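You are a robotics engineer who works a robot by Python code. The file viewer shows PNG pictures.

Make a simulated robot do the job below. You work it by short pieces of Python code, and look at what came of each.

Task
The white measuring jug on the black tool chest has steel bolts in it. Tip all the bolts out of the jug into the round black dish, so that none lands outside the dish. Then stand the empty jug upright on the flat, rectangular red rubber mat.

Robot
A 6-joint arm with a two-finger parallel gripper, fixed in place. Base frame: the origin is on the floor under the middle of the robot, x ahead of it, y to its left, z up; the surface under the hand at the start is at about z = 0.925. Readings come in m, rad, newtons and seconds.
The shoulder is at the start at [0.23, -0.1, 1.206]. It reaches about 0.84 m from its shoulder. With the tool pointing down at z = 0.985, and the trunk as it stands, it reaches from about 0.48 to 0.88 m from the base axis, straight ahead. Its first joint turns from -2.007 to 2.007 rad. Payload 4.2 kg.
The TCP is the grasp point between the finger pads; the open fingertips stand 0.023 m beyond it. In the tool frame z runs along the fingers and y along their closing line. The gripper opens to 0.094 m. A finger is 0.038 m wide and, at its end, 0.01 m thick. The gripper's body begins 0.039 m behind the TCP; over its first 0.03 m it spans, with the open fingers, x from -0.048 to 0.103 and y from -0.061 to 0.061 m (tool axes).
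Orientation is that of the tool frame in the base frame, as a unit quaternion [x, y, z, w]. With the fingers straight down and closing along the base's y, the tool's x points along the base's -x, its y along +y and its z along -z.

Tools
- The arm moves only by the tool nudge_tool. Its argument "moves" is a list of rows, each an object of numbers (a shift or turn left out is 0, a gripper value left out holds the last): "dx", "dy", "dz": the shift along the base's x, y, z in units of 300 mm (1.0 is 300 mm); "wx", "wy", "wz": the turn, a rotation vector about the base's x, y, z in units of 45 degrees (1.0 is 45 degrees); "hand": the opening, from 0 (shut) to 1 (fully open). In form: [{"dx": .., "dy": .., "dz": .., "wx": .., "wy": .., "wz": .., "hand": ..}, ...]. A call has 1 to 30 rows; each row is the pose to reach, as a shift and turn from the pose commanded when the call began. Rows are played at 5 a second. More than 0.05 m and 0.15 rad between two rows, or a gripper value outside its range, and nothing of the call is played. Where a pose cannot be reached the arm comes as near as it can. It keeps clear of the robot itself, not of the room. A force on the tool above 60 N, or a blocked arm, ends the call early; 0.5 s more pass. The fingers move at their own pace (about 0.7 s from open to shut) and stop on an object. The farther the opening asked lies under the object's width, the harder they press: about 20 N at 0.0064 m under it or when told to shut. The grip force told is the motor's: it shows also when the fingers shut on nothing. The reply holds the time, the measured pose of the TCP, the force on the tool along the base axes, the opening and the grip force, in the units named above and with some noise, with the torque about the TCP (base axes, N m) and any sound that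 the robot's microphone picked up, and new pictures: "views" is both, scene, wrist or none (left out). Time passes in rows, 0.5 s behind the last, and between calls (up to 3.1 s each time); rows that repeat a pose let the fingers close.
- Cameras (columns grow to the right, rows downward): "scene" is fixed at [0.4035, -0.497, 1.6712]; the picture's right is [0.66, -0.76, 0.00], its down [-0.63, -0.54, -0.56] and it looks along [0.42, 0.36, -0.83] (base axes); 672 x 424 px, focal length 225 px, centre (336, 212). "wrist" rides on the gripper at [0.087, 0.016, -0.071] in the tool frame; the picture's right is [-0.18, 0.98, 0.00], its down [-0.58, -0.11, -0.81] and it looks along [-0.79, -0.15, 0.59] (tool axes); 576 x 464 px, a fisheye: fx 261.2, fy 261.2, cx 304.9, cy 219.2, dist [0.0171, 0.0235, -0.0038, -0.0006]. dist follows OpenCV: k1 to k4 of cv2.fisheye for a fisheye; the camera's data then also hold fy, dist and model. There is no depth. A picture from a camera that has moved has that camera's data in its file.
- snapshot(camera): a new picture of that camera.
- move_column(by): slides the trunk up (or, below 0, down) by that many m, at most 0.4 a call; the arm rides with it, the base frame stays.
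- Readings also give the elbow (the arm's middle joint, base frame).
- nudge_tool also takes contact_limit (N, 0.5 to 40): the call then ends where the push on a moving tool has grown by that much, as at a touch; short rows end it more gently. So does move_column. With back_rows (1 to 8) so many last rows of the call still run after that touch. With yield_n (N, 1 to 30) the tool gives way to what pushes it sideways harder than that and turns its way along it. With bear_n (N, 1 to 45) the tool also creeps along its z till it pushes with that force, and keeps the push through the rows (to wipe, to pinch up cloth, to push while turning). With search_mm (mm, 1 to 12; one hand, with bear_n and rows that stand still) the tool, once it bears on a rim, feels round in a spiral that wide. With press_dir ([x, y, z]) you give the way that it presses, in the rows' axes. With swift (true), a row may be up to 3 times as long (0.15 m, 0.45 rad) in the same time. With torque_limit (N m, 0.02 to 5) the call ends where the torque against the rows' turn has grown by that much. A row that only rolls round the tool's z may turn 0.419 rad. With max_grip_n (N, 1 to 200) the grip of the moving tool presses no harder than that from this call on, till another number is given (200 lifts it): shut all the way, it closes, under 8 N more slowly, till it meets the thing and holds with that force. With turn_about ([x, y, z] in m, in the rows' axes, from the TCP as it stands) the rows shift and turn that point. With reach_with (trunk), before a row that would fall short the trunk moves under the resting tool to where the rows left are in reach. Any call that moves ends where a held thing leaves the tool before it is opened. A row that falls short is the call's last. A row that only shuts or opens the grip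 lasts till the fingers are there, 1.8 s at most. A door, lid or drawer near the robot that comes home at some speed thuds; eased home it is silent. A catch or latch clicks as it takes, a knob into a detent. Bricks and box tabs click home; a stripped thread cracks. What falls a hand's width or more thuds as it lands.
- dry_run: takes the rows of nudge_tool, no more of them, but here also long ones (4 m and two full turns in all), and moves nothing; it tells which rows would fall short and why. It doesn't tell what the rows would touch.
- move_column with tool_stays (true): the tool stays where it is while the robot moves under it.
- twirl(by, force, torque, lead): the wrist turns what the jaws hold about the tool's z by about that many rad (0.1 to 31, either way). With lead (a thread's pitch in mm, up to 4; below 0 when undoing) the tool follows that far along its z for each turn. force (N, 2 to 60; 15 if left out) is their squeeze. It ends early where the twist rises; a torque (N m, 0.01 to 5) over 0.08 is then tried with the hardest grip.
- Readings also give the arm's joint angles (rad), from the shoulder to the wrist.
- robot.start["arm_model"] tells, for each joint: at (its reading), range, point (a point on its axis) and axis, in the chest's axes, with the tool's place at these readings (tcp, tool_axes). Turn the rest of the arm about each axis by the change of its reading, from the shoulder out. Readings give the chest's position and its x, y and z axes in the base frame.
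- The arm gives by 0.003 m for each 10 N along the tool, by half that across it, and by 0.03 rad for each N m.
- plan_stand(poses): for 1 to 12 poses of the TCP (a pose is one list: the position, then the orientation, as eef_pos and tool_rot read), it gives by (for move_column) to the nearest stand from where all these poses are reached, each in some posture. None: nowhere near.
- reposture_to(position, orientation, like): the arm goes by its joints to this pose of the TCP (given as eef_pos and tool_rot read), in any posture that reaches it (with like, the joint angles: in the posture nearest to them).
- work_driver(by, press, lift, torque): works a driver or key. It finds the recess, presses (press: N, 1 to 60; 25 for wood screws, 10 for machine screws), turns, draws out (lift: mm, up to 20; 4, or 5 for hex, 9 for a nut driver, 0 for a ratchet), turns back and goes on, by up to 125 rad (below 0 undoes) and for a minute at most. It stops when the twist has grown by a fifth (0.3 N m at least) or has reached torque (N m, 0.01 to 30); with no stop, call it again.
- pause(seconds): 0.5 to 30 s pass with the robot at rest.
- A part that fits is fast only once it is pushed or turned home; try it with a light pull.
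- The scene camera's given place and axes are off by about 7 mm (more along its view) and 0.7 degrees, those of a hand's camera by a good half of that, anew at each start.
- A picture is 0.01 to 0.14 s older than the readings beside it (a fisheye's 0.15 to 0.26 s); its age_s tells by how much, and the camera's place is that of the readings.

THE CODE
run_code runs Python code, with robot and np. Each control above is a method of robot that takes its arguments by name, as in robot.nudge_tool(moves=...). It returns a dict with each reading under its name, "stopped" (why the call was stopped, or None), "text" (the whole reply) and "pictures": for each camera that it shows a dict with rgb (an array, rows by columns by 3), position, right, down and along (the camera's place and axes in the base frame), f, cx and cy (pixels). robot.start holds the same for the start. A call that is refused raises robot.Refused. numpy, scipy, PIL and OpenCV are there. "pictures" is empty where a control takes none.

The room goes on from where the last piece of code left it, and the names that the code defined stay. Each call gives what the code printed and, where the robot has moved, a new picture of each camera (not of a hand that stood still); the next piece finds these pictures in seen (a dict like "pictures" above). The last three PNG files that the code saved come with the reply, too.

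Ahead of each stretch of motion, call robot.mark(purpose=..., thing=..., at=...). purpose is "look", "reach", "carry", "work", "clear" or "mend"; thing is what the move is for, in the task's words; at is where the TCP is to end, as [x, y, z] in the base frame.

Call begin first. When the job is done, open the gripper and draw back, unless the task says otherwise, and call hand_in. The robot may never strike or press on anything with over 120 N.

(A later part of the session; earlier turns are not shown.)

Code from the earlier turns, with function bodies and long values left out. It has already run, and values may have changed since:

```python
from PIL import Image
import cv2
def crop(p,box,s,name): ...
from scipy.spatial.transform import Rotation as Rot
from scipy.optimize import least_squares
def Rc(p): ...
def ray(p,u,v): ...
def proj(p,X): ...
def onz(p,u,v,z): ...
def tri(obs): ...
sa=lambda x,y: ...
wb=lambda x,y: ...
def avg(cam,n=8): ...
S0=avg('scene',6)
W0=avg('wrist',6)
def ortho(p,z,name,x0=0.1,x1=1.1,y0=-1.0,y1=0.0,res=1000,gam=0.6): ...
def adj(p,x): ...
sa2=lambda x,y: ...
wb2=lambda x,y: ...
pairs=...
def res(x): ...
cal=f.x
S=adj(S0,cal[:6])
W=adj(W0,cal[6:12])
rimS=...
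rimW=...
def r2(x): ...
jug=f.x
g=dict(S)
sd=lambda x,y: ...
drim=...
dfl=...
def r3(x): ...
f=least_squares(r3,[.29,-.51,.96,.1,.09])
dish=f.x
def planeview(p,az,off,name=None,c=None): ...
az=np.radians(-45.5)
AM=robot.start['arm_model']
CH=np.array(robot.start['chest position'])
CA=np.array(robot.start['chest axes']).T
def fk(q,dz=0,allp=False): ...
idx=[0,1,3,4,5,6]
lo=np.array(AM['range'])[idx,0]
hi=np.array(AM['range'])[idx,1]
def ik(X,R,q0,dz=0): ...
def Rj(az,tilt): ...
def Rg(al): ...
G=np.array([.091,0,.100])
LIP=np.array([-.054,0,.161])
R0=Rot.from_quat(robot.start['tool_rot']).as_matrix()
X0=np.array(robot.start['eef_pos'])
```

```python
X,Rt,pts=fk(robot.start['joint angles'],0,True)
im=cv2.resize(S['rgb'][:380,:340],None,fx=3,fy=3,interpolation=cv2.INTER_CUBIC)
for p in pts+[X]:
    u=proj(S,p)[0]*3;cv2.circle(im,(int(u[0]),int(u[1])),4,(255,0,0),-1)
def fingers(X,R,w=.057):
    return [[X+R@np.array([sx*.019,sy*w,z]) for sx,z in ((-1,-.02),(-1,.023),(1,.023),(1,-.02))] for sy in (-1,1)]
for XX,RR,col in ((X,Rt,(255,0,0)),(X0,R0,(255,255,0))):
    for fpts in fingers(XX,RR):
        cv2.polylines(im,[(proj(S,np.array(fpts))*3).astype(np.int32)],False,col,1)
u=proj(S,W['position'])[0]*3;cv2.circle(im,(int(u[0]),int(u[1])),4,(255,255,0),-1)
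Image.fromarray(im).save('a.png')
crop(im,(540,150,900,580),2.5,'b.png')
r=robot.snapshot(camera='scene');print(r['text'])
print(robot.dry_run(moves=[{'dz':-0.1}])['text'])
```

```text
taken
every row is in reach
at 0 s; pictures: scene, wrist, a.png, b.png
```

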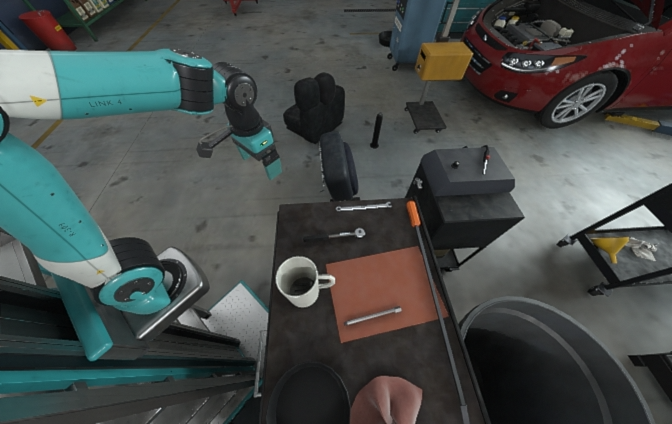

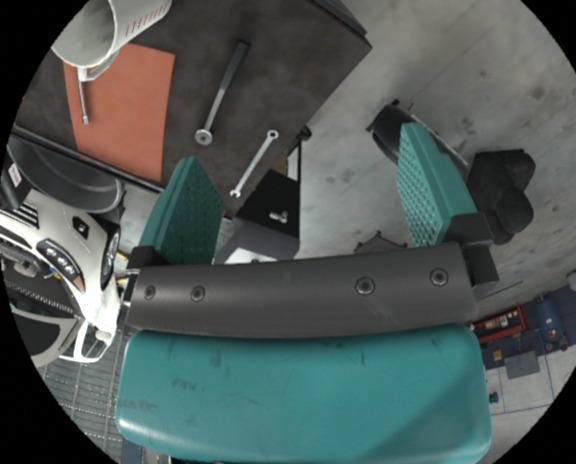

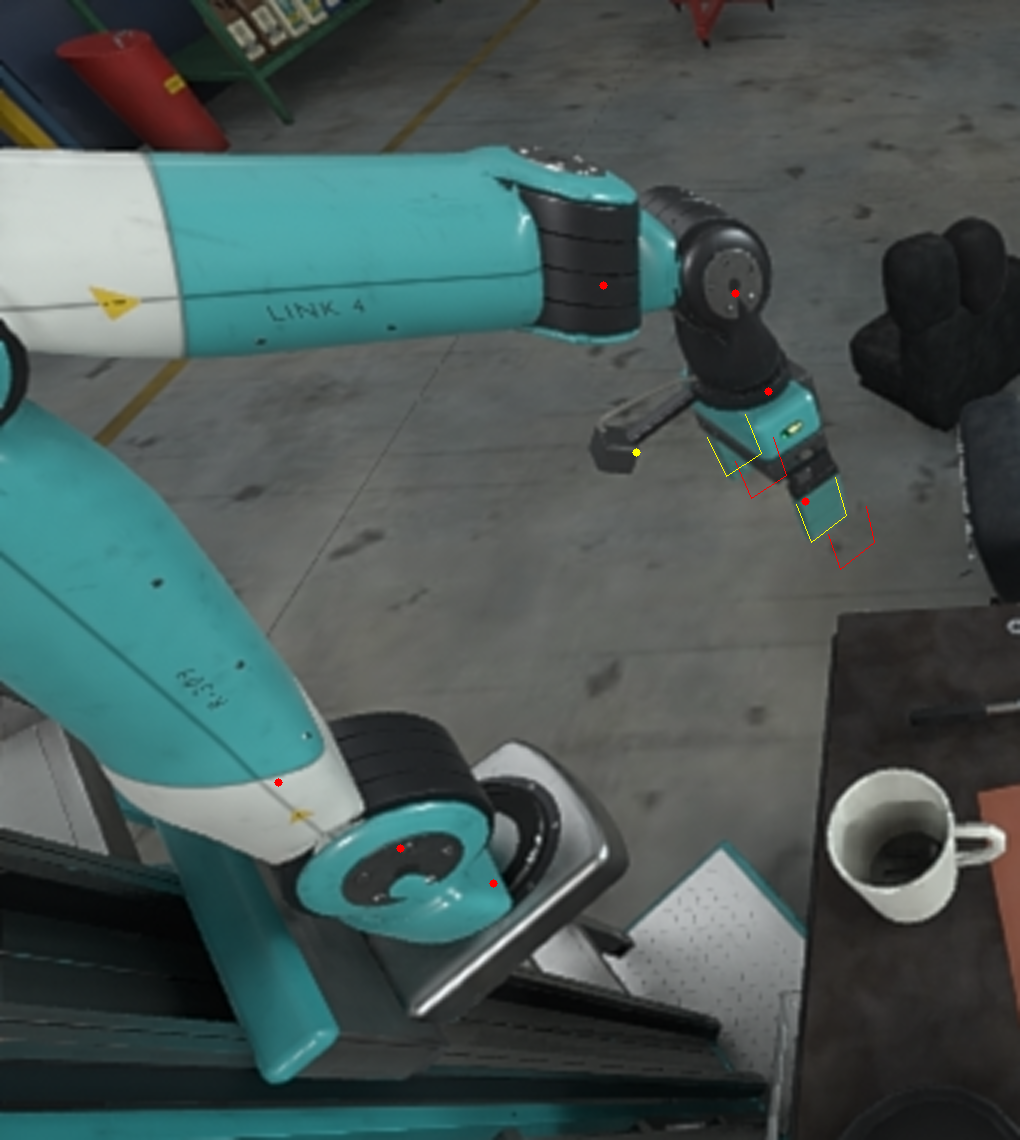

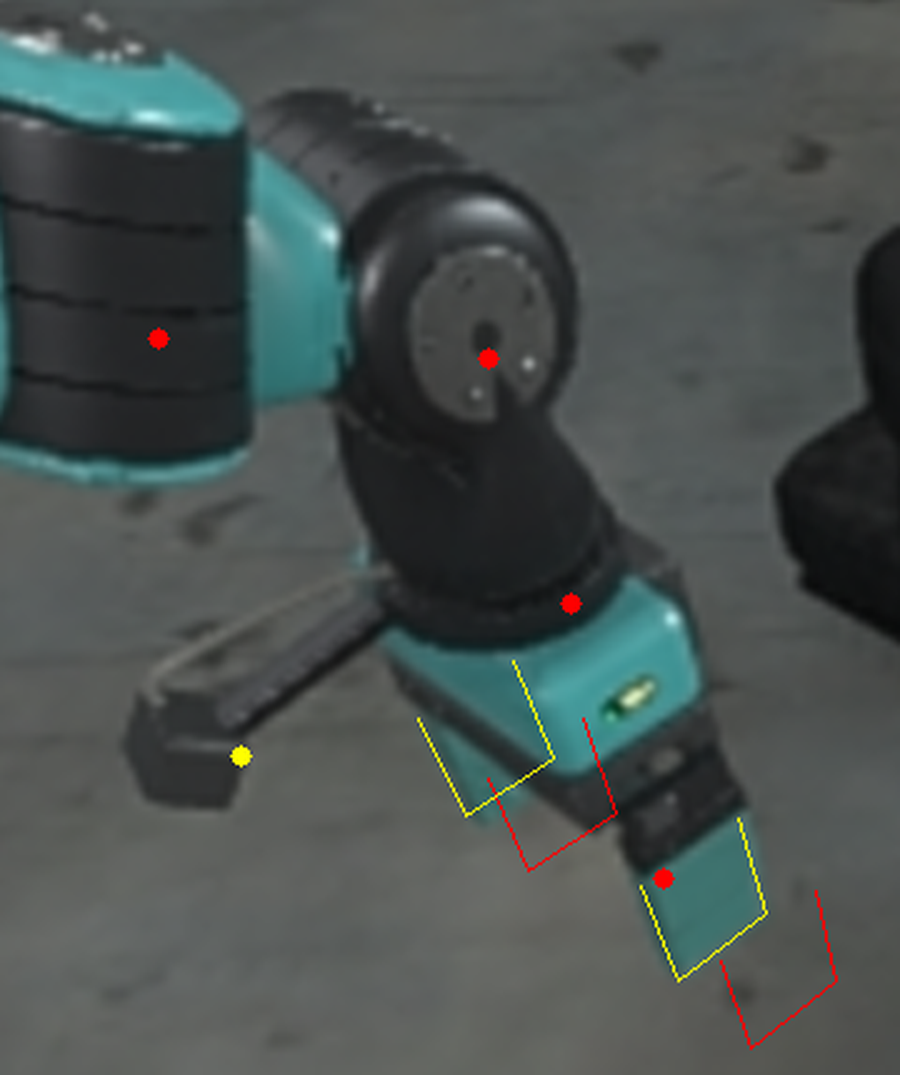

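```python
fk0=fk
def fk(q,dz=0,allp=False):
    X,R,p=fk0(q,dz,True)
    return (CA@X,CA@R,[CA@a for a in p]) if allp else (CA@X,CA@R)
print(fk(robot.start['joint angles'])[0])
def marg(q): return np.min(np.r_[q[idx]-lo,hi-q[idx]])
for al,G in ((30,np.array([.087,0,.108])),(40,np.array([.091,0,.100]))):
  for dz in (-.1,-.15,-.2):
    q,e=ik(np.r_[jug[:2],.925]+Rj(-44,0)@G,Rj(-44,0)@Rg(al),[.7,.7,0,1.5,0,1.4,0],dz)
    print('alpha',al,'dz',dz,'grasp',np.round(q,2),round(e,3))
    for a in (-60,-80,-100):
        q=[1.4,.3,0,1.8,0,.3,0];s=''
        for tl,zl in ((80,1.02),(105,.985),(120,.99),(132,1.01)):
            R=Rj(a,tl);lip=np.r_[dish[:2],zl]+Rj(a,0)@[.035,0,0]
            q,e=ik(lip+R@(G-LIP),R@Rg(al),q,dz);s+=' m%.2f'%marg(q)
        print('   pour',a,s,np.round(q,2),round(e,3))
    for a in (-80,-100,-120):
        q,e=ik(np.array([.60,-.428,.928])+Rj(a,0)@G,Rj(a,0)@Rg(al),[.9,1,0,.9,0,1.2,0],dz)
        print('   mat',a,np.round(q,2),round(e,3))
```

```text
[ 0.5921 -0.081   1.2732]
alpha 30 dz -0.1 grasp [ 0.77  0.7   0.    1.57 -0.08  1.4   0.06] 0.0
   pour -60  m0.42 m0.21 m0.01 m0.00 [ 1.95  0.55  0.    2.46 -1.47 -0.67 -1.39] 0.042
   pour -80  m0.49 m0.26 m0.07 m0.00 [ 1.41  0.45  0.    2.57  0.25 -1.63  0.26] 0.002
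   pour -100  m0.57 m0.29 m0.01 m0.00 [ 0.97  0.53  0.    2.5   1.47 -0.79  1.42] 0.041
   mat -80 [ 0.85  1.32  0.    0.32  0.61  2.01 -0.08] 0.017
   mat -100 [ 1.12  1.09  0.    0.86 -1.29  1.25  1.88] 0.041
   mat -120 [ 1.2   1.11  0.    0.84 -1.47  1.15  2.3 ] 0.01
alpha 30 dz -0.15 grasp [ 0.79  0.63  0.    1.53 -0.15  1.52  0.13] 0.0
   pour -60  m0.42 m0.22 m0.05 m0.00 [ 1.95  0.43  0.    2.46 -1.47 -0.69 -1.3 ] 0.026
   pour -80  m0.49 m0.31 m0.11 m0.00 [ 1.33  0.29  0.    2.56  0.55 -1.45  0.54] 0.0
   pour -100  m0.57 m0.34 m0.15 m0.00 [ 0.97  0.42  0.    2.5   1.47 -0.81  1.34] 0.023
   mat -80 [ 0.85  1.2   0.    0.4   0.58  2.01 -0.04] 0.024
   mat -100 [ 1.13  1.    0.    0.88 -1.35  1.25  1.95] 0.053
   mat -120 [ 1.2   1.    0.    0.9  -1.47  1.15  2.31] 0.021
alpha 30 dz -0.2 grasp [ 0.67  0.61  0.    1.41  0.65  1.68 -0.58] 0.0
   pour -60  m0.42 m0.23 m0.07 m0.00 [ 1.95  0.34  0.    2.43 -1.47 -0.7  -1.2 ] 0.01
   pour -80  m0.49 m0.38 m0.17 m0.04 [ 1.74  0.2   0.    2.52 -1.   -1.17 -0.89] 0.0
   pour -100  m0.57 m0.41 m0.21 m0.00 [ 0.96  0.33  0.    2.48  1.47 -0.8   1.25] 0.003
   mat -80 [0.85 1.1  0.   0.46 0.53 2.01 0.01] 0.034
   mat -100 [ 0.89  1.06  0.    0.53  0.87  2.01 -0.02] 0.024
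   mat -120 [ 1.2   0.89  0.    0.94 -1.47  1.14  2.34] 0.035
alpha 40 dz -0.1 grasp [ 0.8   0.83  0.    1.44 -0.28  1.6   0.24] 0.0
   pour -60  m0.46 m0.27 m0.10 m0.00 [ 1.95  0.54  0.    2.49 -1.47 -0.67 -1.41] 0.009
   pour -80  m0.50 m0.36 m0.13 m0.00 [ 1.74  0.43  0.    2.57 -1.15 -1.2  -1.12] 0.007
   pour -100  m0.54 m0.38 m0.17 m0.00 [ 0.96  0.53  0.    2.53  1.47 -0.78  1.44] 0.006
   mat -80 [ 0.86  1.3   0.    0.42  0.64  2.01 -0.13] 0.044
   mat -100 [ 1.16  1.15  0.    0.83 -1.47  1.15  2.03] 0.064
   mat -120 [ 1.24  1.12  0.    0.92 -1.47  1.04  2.23] 0.026
alpha 40 dz -0.15 grasp [ 0.71  0.75  0.    1.4   0.35  1.71 -0.32] 0.0
   pour -60  m0.46 m0.28 m0.11 m0.00 [ 1.95  0.35  0.    2.45 -1.32 -0.64 -1.14] 0.006
   pour -80  m0.50 m0.42 m0.18 m0.04 [ 1.62  0.15  0.    2.53 -0.48 -1.06 -0.42] 0.0
   pour -100  m0.54 m0.44 m0.22 m0.07 [ 0.97  0.33  0.    2.49  1.27 -0.75  1.13] 0.0
   mat -80 [ 0.86  1.19  0.    0.49  0.61  2.01 -0.1 ] 0.051
   mat -100 [ 0.9   1.15  0.    0.56  0.98  2.01 -0.17] 0.045
   mat -120 [ 1.24  1.01  0.    0.98 -1.47  1.03  2.26] 0.037
alpha 40 dz -0.2 grasp [ 0.75  0.68  0.    1.35  0.11  1.83 -0.1 ] 0.0
   pour -60  m0.45 m0.28 m0.12 m0.00 [ 1.95  0.18  0.    2.38 -1.17 -0.55 -0.86] 0.003
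   pour -80  m0.50 m0.42 m0.26 m0.11 [ 1.56 -0.01  0.    2.46 -0.25 -0.87 -0.19] 0.0
   pour -100  m0.54 m0.45 m0.29 m0.15 [ 1.    0.13  0.    2.41  1.03 -0.65  0.78] 0.0
   mat -80 [ 0.86  1.09  0.    0.54  0.58  2.01 -0.05] 0.061
   mat -100 [ 1.17  0.94  0.    0.93 -1.47  1.13  2.07] 0.087
   mat -120 [ 1.24  0.9   0.    1.02 -1.47  1.02  2.29] 0.05
at 0 s; pictures: none, as the robot has not moved
```

```python
mat=[onz(S,*sa(*p),.928) for p in [(387,380),(456,736),(940,610),(800,297)]];ext=[onz(S,*sa(*p),.935) for p in [(468,648),(728,580)]]
print(np.array(mat),np.array(ext))
mu=(mat[3]-mat[0]);mu/=np.linalg.norm(mu);mv=(mat[1]-mat[0]);print(np.linalg.norm(mv));mv/=np.linalg.norm(mv)
print([((e-mat[0])@mu,(e-mat[0])@mv) for e in ext])
spot=mat[0]+.085*mu+.095*mv;print(spot)
def best(X,R,dz):
    o=[ik(X,R,q0,dz) for q0 in ([.8,1.1,0,.8,.3,1.8,0],[1.1,1.1,0,.9,-1,1.2,1.5],[.4,1.1,0,.9,1,1.2,-1.5])]
    return ' | '.join(str(np.round(q[idx],2)) if e<1e-3 else 'x%.3f'%e for q,e in o)
for al,G in ((20,np.array([.084,0,.115])),(30,np.array([.087,0,.108])),(40,np.array([.091,0,.100]))):
  for dz in (-.18,-.1,0,.1):
    for a in (-42,-60,-80):
        print(al,dz,a,best(spot+Rj(a,0)@G,Rj(a,0)@Rg(al),dz))
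```

```text
[[ 0.5868 -0.2933  0.928 ]
 [ 0.4428 -0.4846  0.928 ]
 [ 0.713  -0.6827  0.928 ]
 [ 0.8543 -0.4952  0.928 ]] [[ 0.4855 -0.4584  0.935 ]
 [ 0.6332 -0.5644  0.935 ]]
0.23947100444327363
[(np.float64(0.018688762481129887), np.float64(0.19280391081495518)), (np.float64(0.20039443817865682), np.float64(0.18870377342890154))]
[ 0.5975 -0.4204  0.928 ]
20 -0.18 -42 x0.010 | x0.010 | x0.010
20 -0.18 -60 x0.008 | x0.008 | x0.008
20 -0.18 -80 [0.84 1.14 0.37 0.49 2.   0.07] | x0.046 | [0.84 1.14 0.37 0.49 2.   0.07]
20 -0.1 -42 [ 0.75  1.23  0.43  0.04  1.85 -0.06] | [ 0.75  1.23  0.43  0.04  1.85 -0.06] | [ 0.75  1.23  0.43  0.04  1.85 -0.06]
20 -0.1 -60 [ 0.78  1.24  0.42  0.38  1.86 -0.13] | [ 0.78  1.24  0.42  0.38  1.86 -0.13] | [ 0.78  1.24  0.42  0.38  1.86 -0.13]
20 -0.1 -80 [ 0.81  1.22  0.46  0.81  1.86 -0.24] | x0.027 | [ 0.81  1.22  0.46  0.81  1.86 -0.24]
20 0 -42 [ 0.73  1.34  0.52  0.27  1.65 -0.27] | [ 0.73  1.34  0.52  0.27  1.65 -0.27] | [ 0.73  1.34  0.52  0.27  1.65 -0.27]
20 0 -60 [ 0.76  1.44  0.33  0.64  1.77 -0.36] | x0.013 | [ 0.76  1.44  0.33  0.64  1.77 -0.36]
20 0 -80 [ 0.8   1.47  0.28  1.    1.82 -0.42] | x0.010 | [ 0.8   1.47  0.28  1.    1.82 -0.42]
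20 0.1 -42 x0.002 | x0.002 | x0.002
20 0.1 -60 x0.008 | x0.008 | x0.008
20 0.1 -80 x0.004 | x0.004 | x0.013
30 -0.18 -42 x0.034 | x0.034 | x0.034
30 -0.18 -60 x0.032 | x0.032 | x0.032
30 -0.18 -80 x0.025 | x0.076 | x0.025
30 -0.1 -42 x0.020 | x0.020 | x0.020
30 -0.1 -60 x0.019 | x0.019 | x0.019
30 -0.1 -80 x0.012 | x0.056 | x0.012
30 0 -42 x0.017 | x0.017 | x0.017
30 0 -60 x0.017 | x0.017 | x0.017
30 0 -80 x0.010 | x0.040 | x0.010
30 0.1 -42 x0.025 | x0.025 | x0.025
30 0.1 -60 x0.037 | x0.037 | x0.037
30 0.1 -80 x0.034 | x0.034 | x0.029
40 -0.18 -42 x0.059 | x0.059 | x0.059
40 -0.18 -60 x0.058 | x0.058 | x0.058
40 -0.18 -80 x0.053 | x0.105 | x0.053
40 -0.1 -42 x0.045 | x0.045 | x0.045
40 -0.1 -60 x0.044 | x0.044 | x0.044
40 -0.1 -80 x0.040 | x0.085 | x0.040
40 0 -42 x0.042 | x0.042 | x0.042
40 0 -60 x0.041 | x0.041 | x0.041
40 0 -80 x0.036 | x0.070 | x0.036
40 0.1 -42 x0.052 | x0.052 | x0.052
40 0.1 -60 x0.054 | x0.054 | x0.054
40 0.1 -80 x0.051 | x0.065 | x0.051
at 0 s; pictures: none, as the robot has not moved
```

```python
from scipy.spatial.transform import Slerp
from scipy.interpolate import PchipInterpolator
al=35;G=np.array([.089,0,.105])
cmd=[X0.copy(),R0.copy()]
def rows(path,hands=None):
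    out=[]
    for i,(X,R) in enumerate(path):
        d=(X-cmd[0])/.3;w=Rot.from_matrix(R@cmd[1].T).as_rotvec()/(np.pi/4)
        m=dict(zip(['dx','dy','dz','wx','wy','wz'],map(float,np.r_[d,w])))
        if hands is not None: m['hand']=float(hands[i])
        out.append(m)
    return out
def steps(path):
    p=[tuple(cmd)]+list(path)
    return max(np.linalg.norm(a[0]-b[0]) for a,b in zip(p,p[1:])),max(Rot.from_matrix(a[1]@b[1].T).magnitude() for a,b in zip(p,p[1:]))
def go(path,hands=None,**k):
    global last
    last=robot.nudge_tool(moves=rows(path,hands),**k)
    print(last['text'])
    Xm=np.array(last['eef_pos']);Rm=Rot.from_quat(last['tool_rot']).as_matrix()
    if last['stopped']: cmd[:]=[Xm,Rm]
    else: cmd[:]=[path[-1][0].copy(),path[-1][1].copy()]
    print('err',Xm-path[-1][0],Rot.from_matrix(Rm@path[-1][1].T).as_rotvec())
    return last
def ease(n,a=.25):
    t=np.linspace(0,1,1001);v=np.minimum(1,np.minimum(t,1-t)/a);s=np.cumsum(v);s/=s[-1]
    return np.interp(np.arange(1,n+1)/n,t,s)
def sim(path,q,dz,every=3):
    for i,(X,R) in enumerate(path):
        q,e=ik(X,R,q,dz)
        if i%every==0 or i==len(path)-1 or e>1e-3: print(i,X,np.round(q[idx],2),'m%.2f'%marg(q),round(e,4))
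    return q
J0=np.r_[jug[:2],.925]
Xg=J0+Rj(-44,0)@G;Rgr=Rj(-44,0)@Rg(al);Xp=Xg-.075*Rgr[:,2]
C=Xp-.10*Rgr[:,2]+[-.02,.04,0]
sl=Slerp([0,1],Rot.from_matrix([R0,Rgr]))
app=[((1-s)**2*X0+2*s*(1-s)*C+s*s*Xp,sl(min(1,s)**1.5).as_matrix()) for s in ease(15)]
print(steps(app));q=sim(app,robot.start['joint angles'],0,2)
print(robot.dry_run(moves=rows(app))['text'])
def lippose(a,tl,off,zl):
    R=Rj(a,tl);lip=np.r_[dish[:2],zl]+Rj(a,0)@[off,0,0];return lip+R@(G-LIP),R@Rg(al)
pour=[lippose(-90,*k) for k in ((70,.03,1.04),(90,.03,1.0),(105,.03,.98),(120,.035,.985),(135,.035,1.01))]
q=sim(pour,[1.4,.3,0,1.8,0,.3,0],-.22,1)
spot=mat[0]+.13*mu+.095*mv;print(spot)
Xs=spot+Rj(-175,0)@G
back=[(pour[-1][0]*(1-s)+(Xs+[0,0,.04])*s+[0,0,.03*np.sin(np.pi*s)],Rj(-90-85*s,135*(1-s))@Rg(al)) for s in ease(25)]+[(Xs,Rj(-175,0)@Rg(al))]
q=sim(back,q,-.22,2)
```

```text
(np.float64(0.046693182829191916), 0.11380553824201768)
0 [ 0.5917 -0.0895  1.2758] [ 0.09  0.09  1.93 -0.07  1.12 -0.03] m0.40 0.0
2 [ 0.5912 -0.1452  1.2561] [ 0.24  0.14  1.94 -0.07  1.09 -0.16] m0.45 0.0
4 [ 0.5895 -0.2311  1.2216] [ 0.45  0.29  1.87 -0.06  1.09 -0.29] m0.60 0.0
6 [ 0.5865 -0.301   1.1873] [ 0.59  0.46  1.73 -0.02  1.15 -0.34] m0.77 0.0
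8 [ 0.5822 -0.3513  1.1545] [ 0.67  0.63  1.57  0.02  1.27 -0.31] m0.74 0.0
10 [ 0.5767 -0.3819  1.1231] [ 0.72  0.79  1.41  0.05  1.4  -0.22] m0.60 0.0
12 [ 0.5713 -0.3923  1.0992] [ 0.76  0.91  1.31 -0.05  1.51 -0.01] m0.49 0.0
14 [ 0.5694 -0.393   1.0914] [ 0.79  0.94  1.28 -0.17  1.55  0.14] m0.46 0.0
every row is in reach
0 [ 0.285  -0.6489  1.1552] [1.44 0.41 1.3  0.11 0.85 0.03] m0.52 0.0
1 [ 0.285  -0.6033  1.143 ] [1.4  0.18 1.81 0.14 0.23 0.07] m0.49 0.0
2 [ 0.285  -0.5644  1.1326] [ 1.36  0.07  2.12  0.2  -0.23  0.13] m0.39 0.0
3 [ 0.285  -0.5293  1.1368] [ 1.29  0.03  2.33  0.35 -0.64  0.25] m0.24 0.0
4 [ 0.285  -0.4908  1.1507] [ 1.11  0.09  2.5   0.91 -0.98  0.75] m0.07 0.0
[ 0.6334 -0.4475  0.928 ]
0 [ 0.2862 -0.4907  1.1508] [ 1.1   0.08  2.5   0.91 -0.96  0.74] m0.07 0.0
2 [ 0.2951 -0.4894  1.1513] [ 1.04  0.05  2.46  0.9  -0.78  0.68] m0.10 0.0
4 [ 0.3129 -0.487   1.1523] [ 0.92  0.01  2.36  0.92 -0.44  0.61] m0.20 0.0
6 [ 0.3389 -0.4834  1.1528] [0.8  0.04 2.17 0.98 0.   0.54] m0.36 0.0
8 [ 0.3666 -0.4797  1.1513] [0.75 0.13 1.91 1.06 0.4  0.48] m0.41 0.0
10 [ 0.3943 -0.4759  1.1471] [0.75 0.25 1.65 1.14 0.75 0.42] m0.32 0.0
12 [ 0.422  -0.4721  1.1396] [0.77 0.38 1.39 1.26 1.06 0.36] m0.21 0.0
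14 [ 0.4497 -0.4683  1.1288] [0.81 0.5  1.16 1.41 1.34 0.3 ] m0.06 0.0
16 [ 0.4774 -0.4645  1.115 ] [0.85 0.6  1.02 1.47 1.59 0.35] m0.00 0.0054
17 [ 0.4912 -0.4626  1.1071] [0.88 0.64 0.95 1.47 1.71 0.4 ] m0.00 0.0134
18 [ 0.505  -0.4607  1.0988] [0.89 0.69 0.89 1.47 1.82 0.46] m0.00 0.0246
19 [ 0.5172 -0.459   1.0911] [0.91 0.74 0.82 1.47 1.91 0.51] m0.00 0.0369
20 [ 0.5271 -0.4577  1.0846] [0.92 0.78 0.76 1.47 1.98 0.54] m0.00 0.0483
21 [ 0.5348 -0.4566  1.0795] [0.91 0.81 0.71 1.47 2.01 0.59] m0.00 0.0579
22 [ 0.5404 -0.4559  1.0759] [0.91 0.84 0.66 1.47 2.01 0.63] m0.00 0.0657
23 [ 0.5437 -0.4554  1.0737] [0.9  0.85 0.63 1.47 2.01 0.65] m0.00 0.0707
24 [ 0.5447 -0.4553  1.073 ] [0.9  0.85 0.62 1.47 2.01 0.66] m0.00 0.0723
25 [ 0.5447 -0.4553  1.033 ] [0.9  0.94 0.6  1.47 2.01 0.63] m0.00 0.0859
at 0 s; pictures: scene, wrist
```

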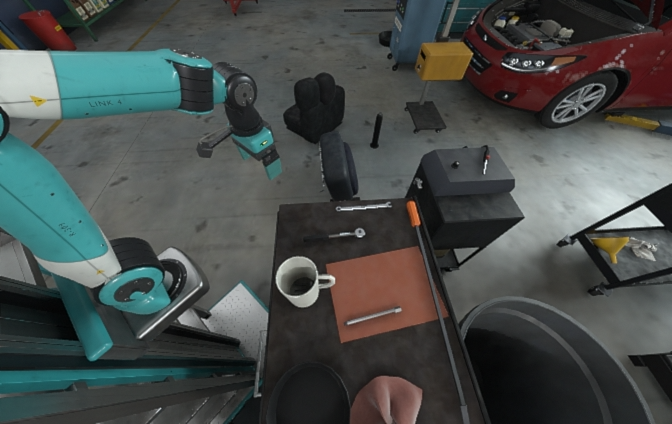

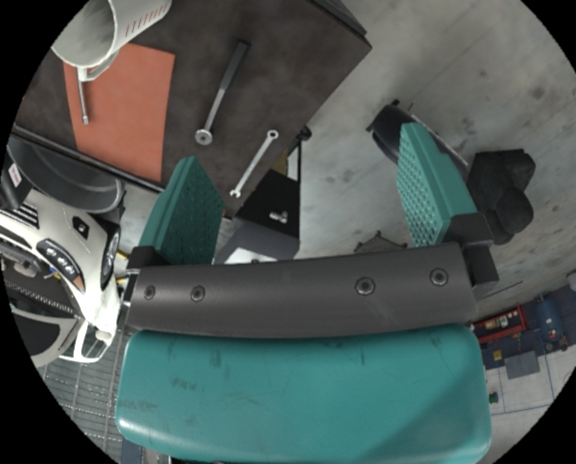

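```python
al=30;G=np.array([.088,0,.110])
Xg=J0+Rj(-44,0)@G;Rgr=Rj(-44,0)@Rg(al);Xp=Xg-.075*Rgr[:,2]
C=Xp-.10*Rgr[:,2]+[-.01,.05,0]
sl=Slerp([0,1],Rot.from_matrix([R0,Rgr]))
app=[((1-s)**2*X0+2*s*(1-s)*C+s*s*Xp,sl(min(1,s)**1.3).as_matrix()) for s in ease(15)]
print(steps(app));q=sim(app,robot.start['joint angles'],0,4)
pour=[lippose(-85,*k) for k in ((70,.03,1.04),(90,.03,1.0),(105,.03,.98),(120,.035,.985),(135,.035,1.01))]
for dz in (-.25,):
  q=sim(pour,[1.4,.3,0,1.8,0,.3,0],dz,1)
  sm=lambda x:(lambda y:y*y*(3-2*y))(np.clip(x,0,1))
  for aend in (-150,-175):
    Xs=spot+Rj(aend,0)@G
    back=[(pour[-1][0]+(Xs+[0,0,.04]-pour[-1][0])*np.r_[[sm((s-.3)/.7)]*2,sm((s-.5)/.5)]+[0,0,.03*np.sin(np.pi*s)],Rj(-85+(aend+85)*sm((s-.35)/.65),135*(1-sm(s/.8)))@Rg(al)) for s in np.linspace(0,1,30)]+[(Xs,Rj(aend,0)@Rg(al))]
    print(aend);sim(back,q,dz,3)
pl=lambda X,R:list(map(float,np.r_[X,Rot.from_matrix(R).as_quat()]))
print(robot.plan_stand(poses=[pl(*p) for p in pour]+[pl(*back[-1])])['text'])
print(robot.plan_stand(poses=[pl(Xg,Rgr),pl(Xp,Rgr)]+[pl(*p) for p in pour]+[pl(*back[-1])])['text'])
```

```text
(np.float64(0.04385253577584473), 0.09864566689918321)
0 [ 0.5917 -0.0891  1.2761] [ 0.09  0.09  1.93 -0.07  1.12 -0.03] m0.40 0.0
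4 [ 0.5892 -0.2228  1.2276] [ 0.44  0.27  1.86 -0.07  1.11 -0.23] m0.59 0.0
8 [ 0.5804 -0.3403  1.164 ] [ 0.66  0.59  1.61 -0.01  1.25 -0.24] m0.76 0.0
12 [ 0.5671 -0.3864  1.1081] [ 0.76  0.83  1.41 -0.05  1.42 -0.  ] m0.59 0.0
14 [ 0.5647 -0.3885  1.1   ] [ 0.78  0.86  1.39 -0.08  1.44  0.07] m0.57 0.0
0 [ 0.296  -0.6433  1.156 ] [1.44 0.36 1.31 0.03 0.8  0.01] m0.51 0.0
1 [ 0.2921 -0.598   1.142 ] [1.43 0.12 1.82 0.04 0.18 0.02] m0.44 0.0
2 [ 0.2887 -0.5597  1.1304] [ 1.42  0.02  2.13  0.06 -0.29  0.04] m0.34 0.0
3 [ 0.2857 -0.5255  1.1335] [ 1.39 -0.02  2.33  0.12 -0.71  0.08] m0.23 0.0
4 [ 0.2825 -0.4881  1.1465] [ 1.3  -0.02  2.48  0.41 -1.1   0.32] m0.08 0.0
-150
0 [ 0.2825 -0.4881  1.1465] [ 1.3  -0.02  2.48  0.41 -1.1   0.32] m0.08 0.0
3 [ 0.2825 -0.4881  1.1561] [ 1.36 -0.11  2.44  0.2  -0.88  0.14] m0.12 0.0
6 [ 0.2825 -0.4881  1.1646] [ 1.39 -0.21  2.31  0.1  -0.38  0.05] m0.10 0.0
9 [ 0.2826 -0.4881  1.1713] [ 1.41 -0.2   2.07  0.07  0.26  0.03] m0.11 0.0
12 [ 0.3019 -0.4883  1.1754] [ 1.33 -0.05  1.72  0.16  0.9   0.03] m0.27 0.0
15 [ 0.3454 -0.4889  1.1762] [ 1.15  0.27  1.24  0.83  1.49 -0.31] m0.52 0.0024
18 [ 0.4026 -0.4896  1.1643] [1.16 0.48 0.97 0.48 1.92 0.27] m0.09 0.0
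19 [ 0.4229 -0.4898  1.1573] [1.14 0.55 0.89 0.62 2.01 0.26] m0.00 0.0017
20 [ 0.4431 -0.4901  1.1492] [1.1  0.58 0.89 0.79 2.01 0.22] m0.00 0.0131
21 [ 0.4628 -0.4903  1.1404] [1.06 0.61 0.87 0.95 2.01 0.2 ] m0.00 0.0218
22 [ 0.4817 -0.4906  1.1311] [1.03 0.64 0.84 1.07 2.01 0.19] m0.00 0.0271
23 [ 0.4994 -0.4908  1.1216] [1.   0.68 0.8  1.18 2.01 0.2 ] m0.00 0.0284
24 [ 0.5154 -0.491   1.1123] [0.97 0.72 0.75 1.26 2.01 0.23] m0.00 0.0265
25 [ 0.5294 -0.4912  1.1034] [0.95 0.76 0.71 1.33 2.01 0.25] m0.00 0.0246
26 [ 0.541  -0.4913  1.0952] [0.93 0.79 0.67 1.39 2.01 0.26] m0.00 0.0228
27 [ 0.5497 -0.4914  1.088 ] [0.92 0.81 0.64 1.43 2.01 0.27] m0.00 0.0214
28 [ 0.5553 -0.4915  1.0822] [0.91 0.83 0.62 1.47 2.01 0.27] m0.00 0.0204
29 [ 0.5572 -0.4915  1.078 ] [0.91 0.84 0.61 1.47 2.01 0.28] m0.00 0.0201
30 [ 0.5572 -0.4915  1.038 ] [0.91 0.91 0.61 1.47 2.01 0.25] m0.00 0.024
-175
0 [ 0.2825 -0.4881  1.1465] [ 1.3  -0.02  2.48  0.41 -1.1   0.32] m0.08 0.0
3 [ 0.2825 -0.4881  1.1561] [ 1.36 -0.11  2.44  0.2  -0.88  0.14] m0.12 0.0
6 [ 0.2825 -0.4881  1.1646] [ 1.39 -0.21  2.31  0.1  -0.38  0.05] m0.10 0.0
9 [ 0.2826 -0.4881  1.1713] [ 1.41 -0.2   2.07  0.07  0.26  0.03] m0.11 0.0
12 [ 0.3011 -0.4858  1.1754] [ 1.33 -0.05  1.73  0.17  0.9   0.03] m0.26 0.0
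15 [ 0.3428 -0.4806  1.1762] [ 1.13  0.26  1.26  0.92  1.48 -0.32] m0.52 0.0028
18 [ 0.3976 -0.4737  1.1643] [1.15 0.42 1.06 0.65 1.88 0.28] m0.13 0.0
20 [ 0.4364 -0.4689  1.1492] [1.09 0.52 0.97 1.04 2.01 0.21] m0.00 0.004
21 [ 0.4553 -0.4665  1.1404] [1.05 0.55 0.96 1.25 2.01 0.17] m0.00 0.0125
22 [ 0.4734 -0.4642  1.1311] [1.01 0.58 0.94 1.42 2.01 0.15] m0.00 0.018
23 [ 0.4903 -0.4621  1.1216] [0.98 0.62 0.89 1.47 2.01 0.24] m0.00 0.021
24 [ 0.5057 -0.4602  1.1123] [0.96 0.65 0.83 1.47 2.01 0.37] m0.00 0.0257
25 [ 0.5191 -0.4585  1.1034] [0.94 0.69 0.78 1.47 2.01 0.48] m0.00 0.032
26 [ 0.5302 -0.4571  1.0952] [0.92 0.72 0.73 1.47 2.01 0.57] m0.00 0.0382
27 [ 0.5386 -0.4561  1.088 ] [0.9  0.75 0.69 1.47 2.01 0.63] m0.00 0.0434
28 [ 0.5439 -0.4554  1.0822] [0.89 0.77 0.67 1.47 2.01 0.68] m0.00 0.0472
29 [ 0.5457 -0.4552  1.078 ] [0.89 0.78 0.66 1.47 2.01 0.69] m0.00 0.0494
30 [ 0.5457 -0.4552  1.038 ] [0.89 0.85 0.65 1.47 2.01 0.66] m0.00 0.0648
by: -0.3
by: None
at 0 s; pictures: scene, wrist
```

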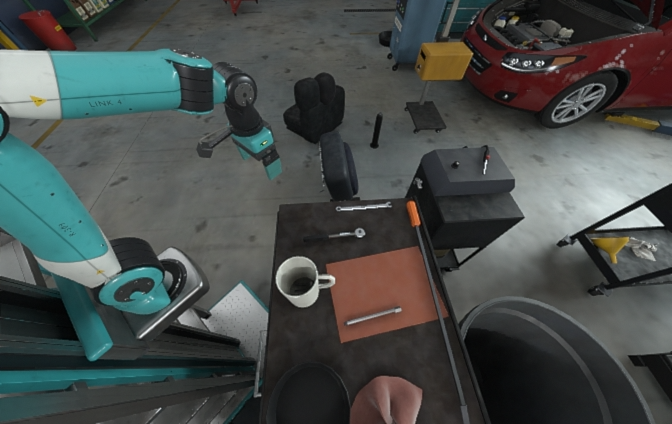

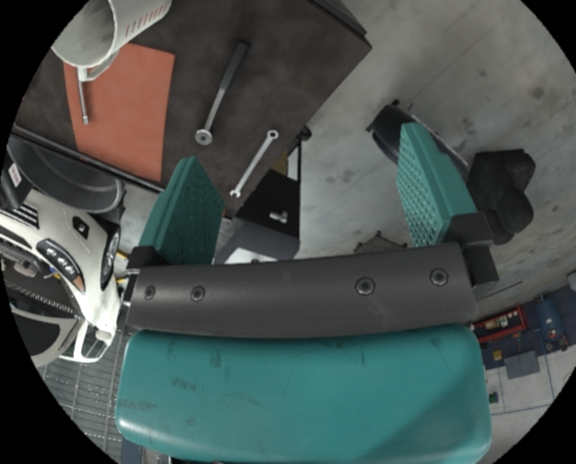

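```python
for al,G,aend,sp,dz in ((25,np.array([.087,0,.113]),-150,(.12,.095),0.03),(12,np.array([.083,0,.122]),-42,(.095,.09),-0.02)):
    spot=mat[0]+sp[0]*mu+sp[1]*mv
    pour=[lippose(-83,*k) for k in ((70,.03,1.04),(90,.03,1.0),(105,.03,.98),(120,.035,.985),(135,.035,1.01))]
    print('alpha',al);sim(pour,[1.4,.3,0,1.8,0,.3,0],-.27,1)
    Xs=spot+Rj(aend,0)@G;Xa=np.array([.30,-.50,1.18])
    back=[(Xa+(Xs+[0,0,.04]-Xa)*np.r_[[sm(s)]*2,sm((s-.2)/.8)],Rj(-83+(aend+83)*sm(s),80*(1-sm(s/.8)))@Rg(al)) for s in np.linspace(0,1,20)]+[(Xs,Rj(aend,0)@Rg(al))]
    back.append((Xs-.08*back[-1][1][:,2],back[-1][1]))
    sim(back,[1.4,.3,0,2,0,0,0],dz,2)
```

```text
alpha 25
0 [ 0.3    -0.6397  1.1561] [ 1.45  0.31  1.35 -0.    0.73  0.  ] m0.51 0.0
1 [ 0.2945 -0.5948  1.141 ] [ 1.45  0.09  1.84 -0.    0.1   0.  ] m0.41 0.0
2 [ 0.2899 -0.5569  1.1286] [ 1.45  0.    2.14  0.   -0.37  0.  ] m0.31 0.0
3 [ 0.2858 -0.5234  1.1311] [ 1.45 -0.03  2.33  0.   -0.79  0.01] m0.23 0.0
4 [ 0.2813 -0.4868  1.1436] [ 1.44 -0.04  2.47  0.04 -1.19  0.03] m0.09 0.0
0 [ 0.3  -0.5   1.18] [ 1.37  0.35  2.44  0.07 -0.58  0.09] m0.13 0.0
2 [ 0.3077 -0.4995  1.18  ] [ 1.32  0.34  2.41  0.14 -0.46  0.18] m0.16 0.0
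4 [ 0.3286 -0.4983  1.1799] [ 1.21  0.34  2.3   0.24 -0.15  0.33] m0.27 0.0
6 [ 0.3591 -0.4965  1.1744] [1.14 0.39 2.12 0.26 0.25 0.48] m0.45 0.0
8 [ 0.3957 -0.4943  1.1615] [1.12 0.49 1.91 0.16 0.61 0.67] m0.66 0.0
10 [ 0.4349 -0.4919  1.144 ] [ 1.15  0.62  1.73 -0.09  0.85  0.99] m0.80 0.0
12 [ 0.4733 -0.4896  1.1247] [ 1.2   0.75  1.6  -0.42  0.92  1.38] m0.76 0.0
14 [ 0.5072 -0.4876  1.1061] [ 1.21  0.84  1.53 -0.62  0.85  1.67] m0.75 0.0
16 [ 0.5333 -0.486   1.091 ] [ 1.17  0.88  1.52 -0.62  0.76  1.8 ] m0.78 0.0
18 [ 0.5481 -0.4851  1.0822] [ 1.15  0.9   1.52 -0.6   0.71  1.87] m0.81 0.0
20 [ 0.5501 -0.485   1.041 ] [ 1.14  0.97  1.52 -0.57  0.64  1.83] m0.82 0.0
21 [ 0.5208 -0.5019  1.1135] [ 1.21  0.85  1.5  -0.65  0.79  1.88] m0.74 0.0
alpha 12
0 [ 0.2989 -0.63    1.1554] [ 1.45  0.21  1.59 -0.    0.36  0.  ] m0.51 0.0
1 [ 0.2934 -0.5858  1.137 ] [ 1.45  0.07  2.01  0.   -0.27  0.  ] m0.38 0.0
2 [ 0.2889 -0.5493  1.1224] [ 1.45  0.04  2.26  0.   -0.76  0.01] m0.30 0.0
3 [ 0.2851 -0.5176  1.1231] [ 1.44  0.07  2.41  0.03 -1.2   0.03] m0.16 0.0
4 [ 0.2808 -0.4833  1.1345] [ 1.45  0.12  2.49 -0.02 -1.59 -0.01] m0.07 0.0
0 [ 0.3  -0.5   1.18] [ 1.35  0.27  2.5   0.12 -0.79  0.13] m0.07 0.0
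2 [ 0.3114 -0.4993  1.18  ] [ 1.33  0.25  2.47  0.11 -0.67  0.11] m0.09 0.0
4 [ 0.3423 -0.4975  1.18  ] [ 1.27  0.22  2.38  0.08 -0.37  0.09] m0.19 0.0
6 [ 0.3874 -0.4948  1.1749] [1.19 0.24 2.22 0.05 0.01 0.08] m0.35 0.0
8 [ 0.4416 -0.4916  1.1632] [1.09 0.35 1.99 0.03 0.39 0.07] m0.58 0.0
10 [ 0.4997 -0.4881  1.1473] [ 1.    0.52  1.71 -0.    0.76  0.07] m0.83 0.0
12 [ 0.5564 -0.4847  1.1297] [ 0.92  0.72  1.4  -0.04  1.09  0.07] m0.92 0.0
14 [ 0.6067 -0.4817  1.1128] [ 0.85  0.91  1.1  -0.08  1.33  0.08] m0.67 0.0
16 [ 0.6454 -0.4794  1.0991] [ 0.8   1.04  0.88 -0.12  1.45  0.1 ] m0.56 0.0
18 [ 0.6672 -0.4781  1.0911] [ 0.77  1.12  0.74 -0.17  1.51  0.13] m0.50 0.0
20 [ 0.6702 -0.478   1.05  ] [ 0.76  1.18  0.76 -0.09  1.43  0.06] m0.58 0.0
21 [ 0.6825 -0.4891  1.1283] [ 0.74  1.31  0.22  0.06  1.83 -0.08] m0.17 0.001
at 0 s; pictures: none, as the robot has not moved
```

```python
al=25;G=np.array([.087,0,.113])
Xg=J0+Rj(-44,0)@G;Rgr=Rj(-44,0)@Rg(al);Xp=Xg-.08*Rgr[:,2]
C=Xp-.10*Rgr[:,2]+[0,.04,0]
sl=Slerp([0,1],Rot.from_matrix([R0,Rgr]))
ss=ease(15)
app=[((1-s)**2*X0+2*s*(1-s)*C+s*s*Xp,sl(min(1,s)**1.2).as_matrix()) for s in ss]
print(steps(app),robot.dry_run(moves=rows(app))['text'])
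robot.mark(purpose='reach',thing='white measuring jug',at=list(map(float,Xg)))
r=go(app,hands=1-.45*ss)
W1=adj(avg('wrist',4),cal[6:12])
g=(255*(W1['rgb']/255.)**0.6).astype(np.uint8)
crop(g,(60,0,520,300),2.5,'a.png')
```

```text
(np.float64(0.04330022716411698), 0.08897341388709581) every row is in reach
time_s: 4.2
eef_pos: [0.5613, -0.3876, 1.1091]
tool_rot: [0.366, 0.905, 0.08, -0.2]
force: [-0.1, 0.4, -0.1]
ft_torque: [0.01, -0.03, -0.01]
opening: 0.0519
finger_force: 0.0
joint angles: [0.775, 0.792, 0.0, 1.48, -0.049, 1.325, 0.033]
elbow: [0.4262, -0.2904, 1.4238]
joints allow a turn about the tool's z of: [2.793, -2.967]
trunk travel left (down, up): [-0.801, 0.189]
chest position: [0.2295, 0.0304, 1.2105]
chest axes: [[1.0, 0.0, 0.0002], [0.0, 0.9997, -0.0258], [-0.0002, 0.0258, 0.9997]]
err [-0.     -0.0024 -0.0014] [-0.0025 -0.0003 -0.0003]
at 4 s; pictures: scene, wrist, a.png
```

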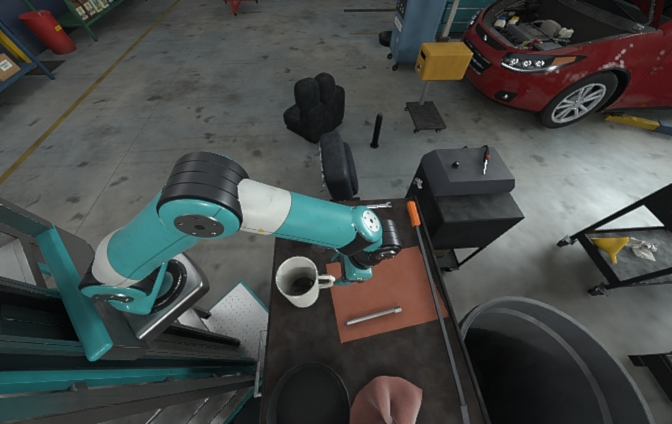

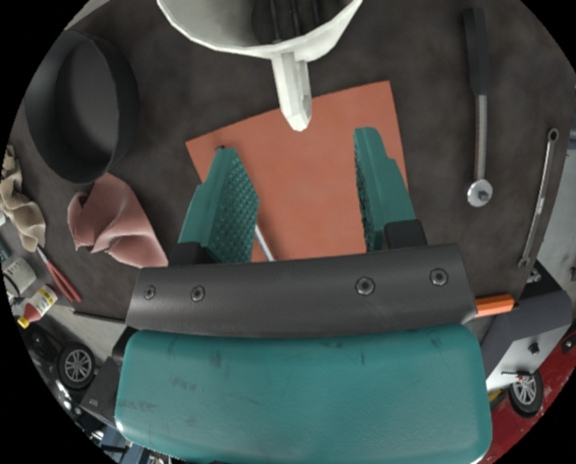

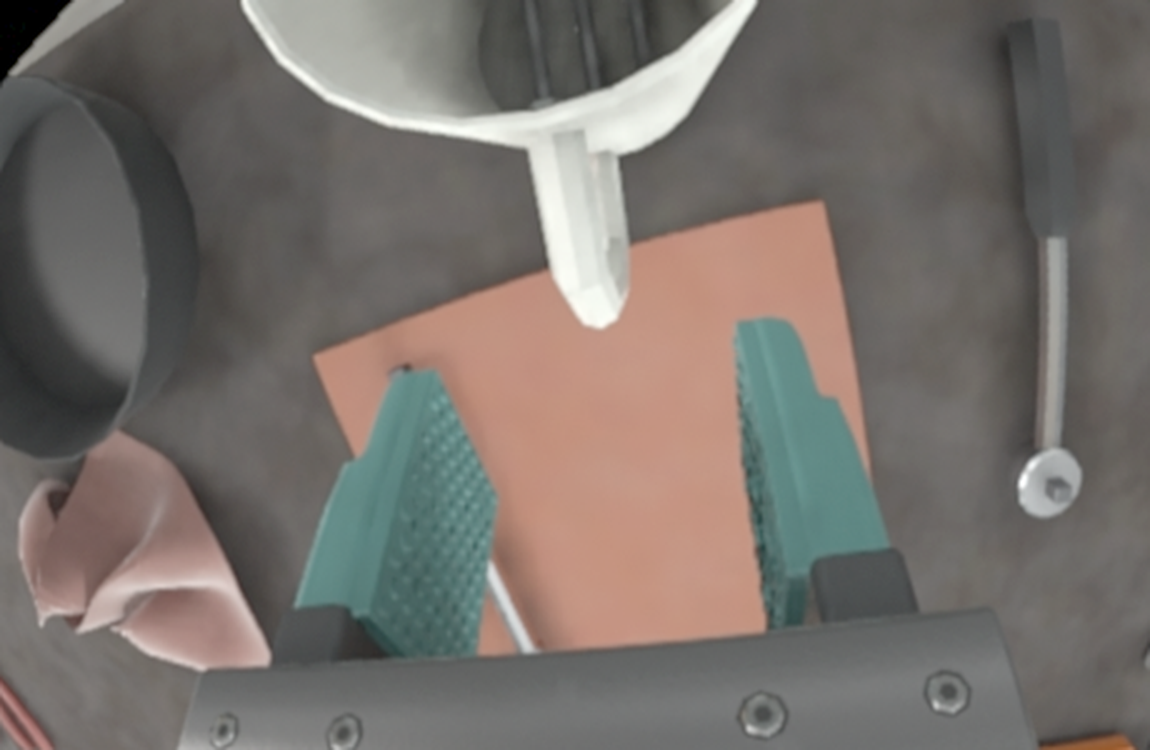

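```python
w1=lambda x,y:(60+x/2.5,y/2.5)
print(onz(W1,*w1(823,201),.928),onz(W1,*w1(312,357),.928),mat[:2])
print(tri([(W1,*w1(823,201)),(W,*wb2(947,384)),(S,*sa2(728,232))]))
def circ(c,r,z,n=60):
    t=np.linspace(0,2*np.pi,n);return np.c_[c[0]+r*np.cos(t),c[1]+r*np.sin(t),np.full(n,z)]
def over(p,curves,box,s,name,gam=.6):
    im=(255*(p['rgb']/255.)**gam).astype(np.uint8)[box[1]:box[3],box[0]:box[2]]
    im=cv2.resize(im,None,fx=s,fy=s,interpolation=cv2.INTER_CUBIC)
    for c in curves:
        u=(proj(p,np.array(c))-box[:2])*s
        cv2.polylines(im,[np.round(u).astype(np.int32)],False,(255,0,0),1)
    Image.fromarray(im).save(name)
HP=np.array([[.054,0,.138],[.080,0,.133],[.092,0,.107],[.092,0,.067],[.078,0,.041],[.05,0,.035]])
cv=[circ(jug,.0548,1.086),circ(jug,.049,.925),J0+HP@Rj(-44,0).T]
over(W1,cv,(220,0,370,150),7,'a.png',1.6)
dv=[circ(dish,dish[3],dish[2]),circ(dish,dish[4],.929)]
over(W1,dv,(10,15,160,200),5,'b.png',.5)
over(W,cv,(40,0,190,100),7,'c.png',1.2)
```

```text
[ 0.5864 -0.2944  0.928 ] [ 0.4397 -0.4869  0.928 ] [array([ 0.5868, -0.2933,  0.928 ]), array([ 0.4428, -0.4846,  0.928 ])]
(array([ 0.5863, -0.2933,  0.9284]), [0.0011, 0.0002, 0.001])
at 4 s; pictures: a.png, b.png, c.png
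```

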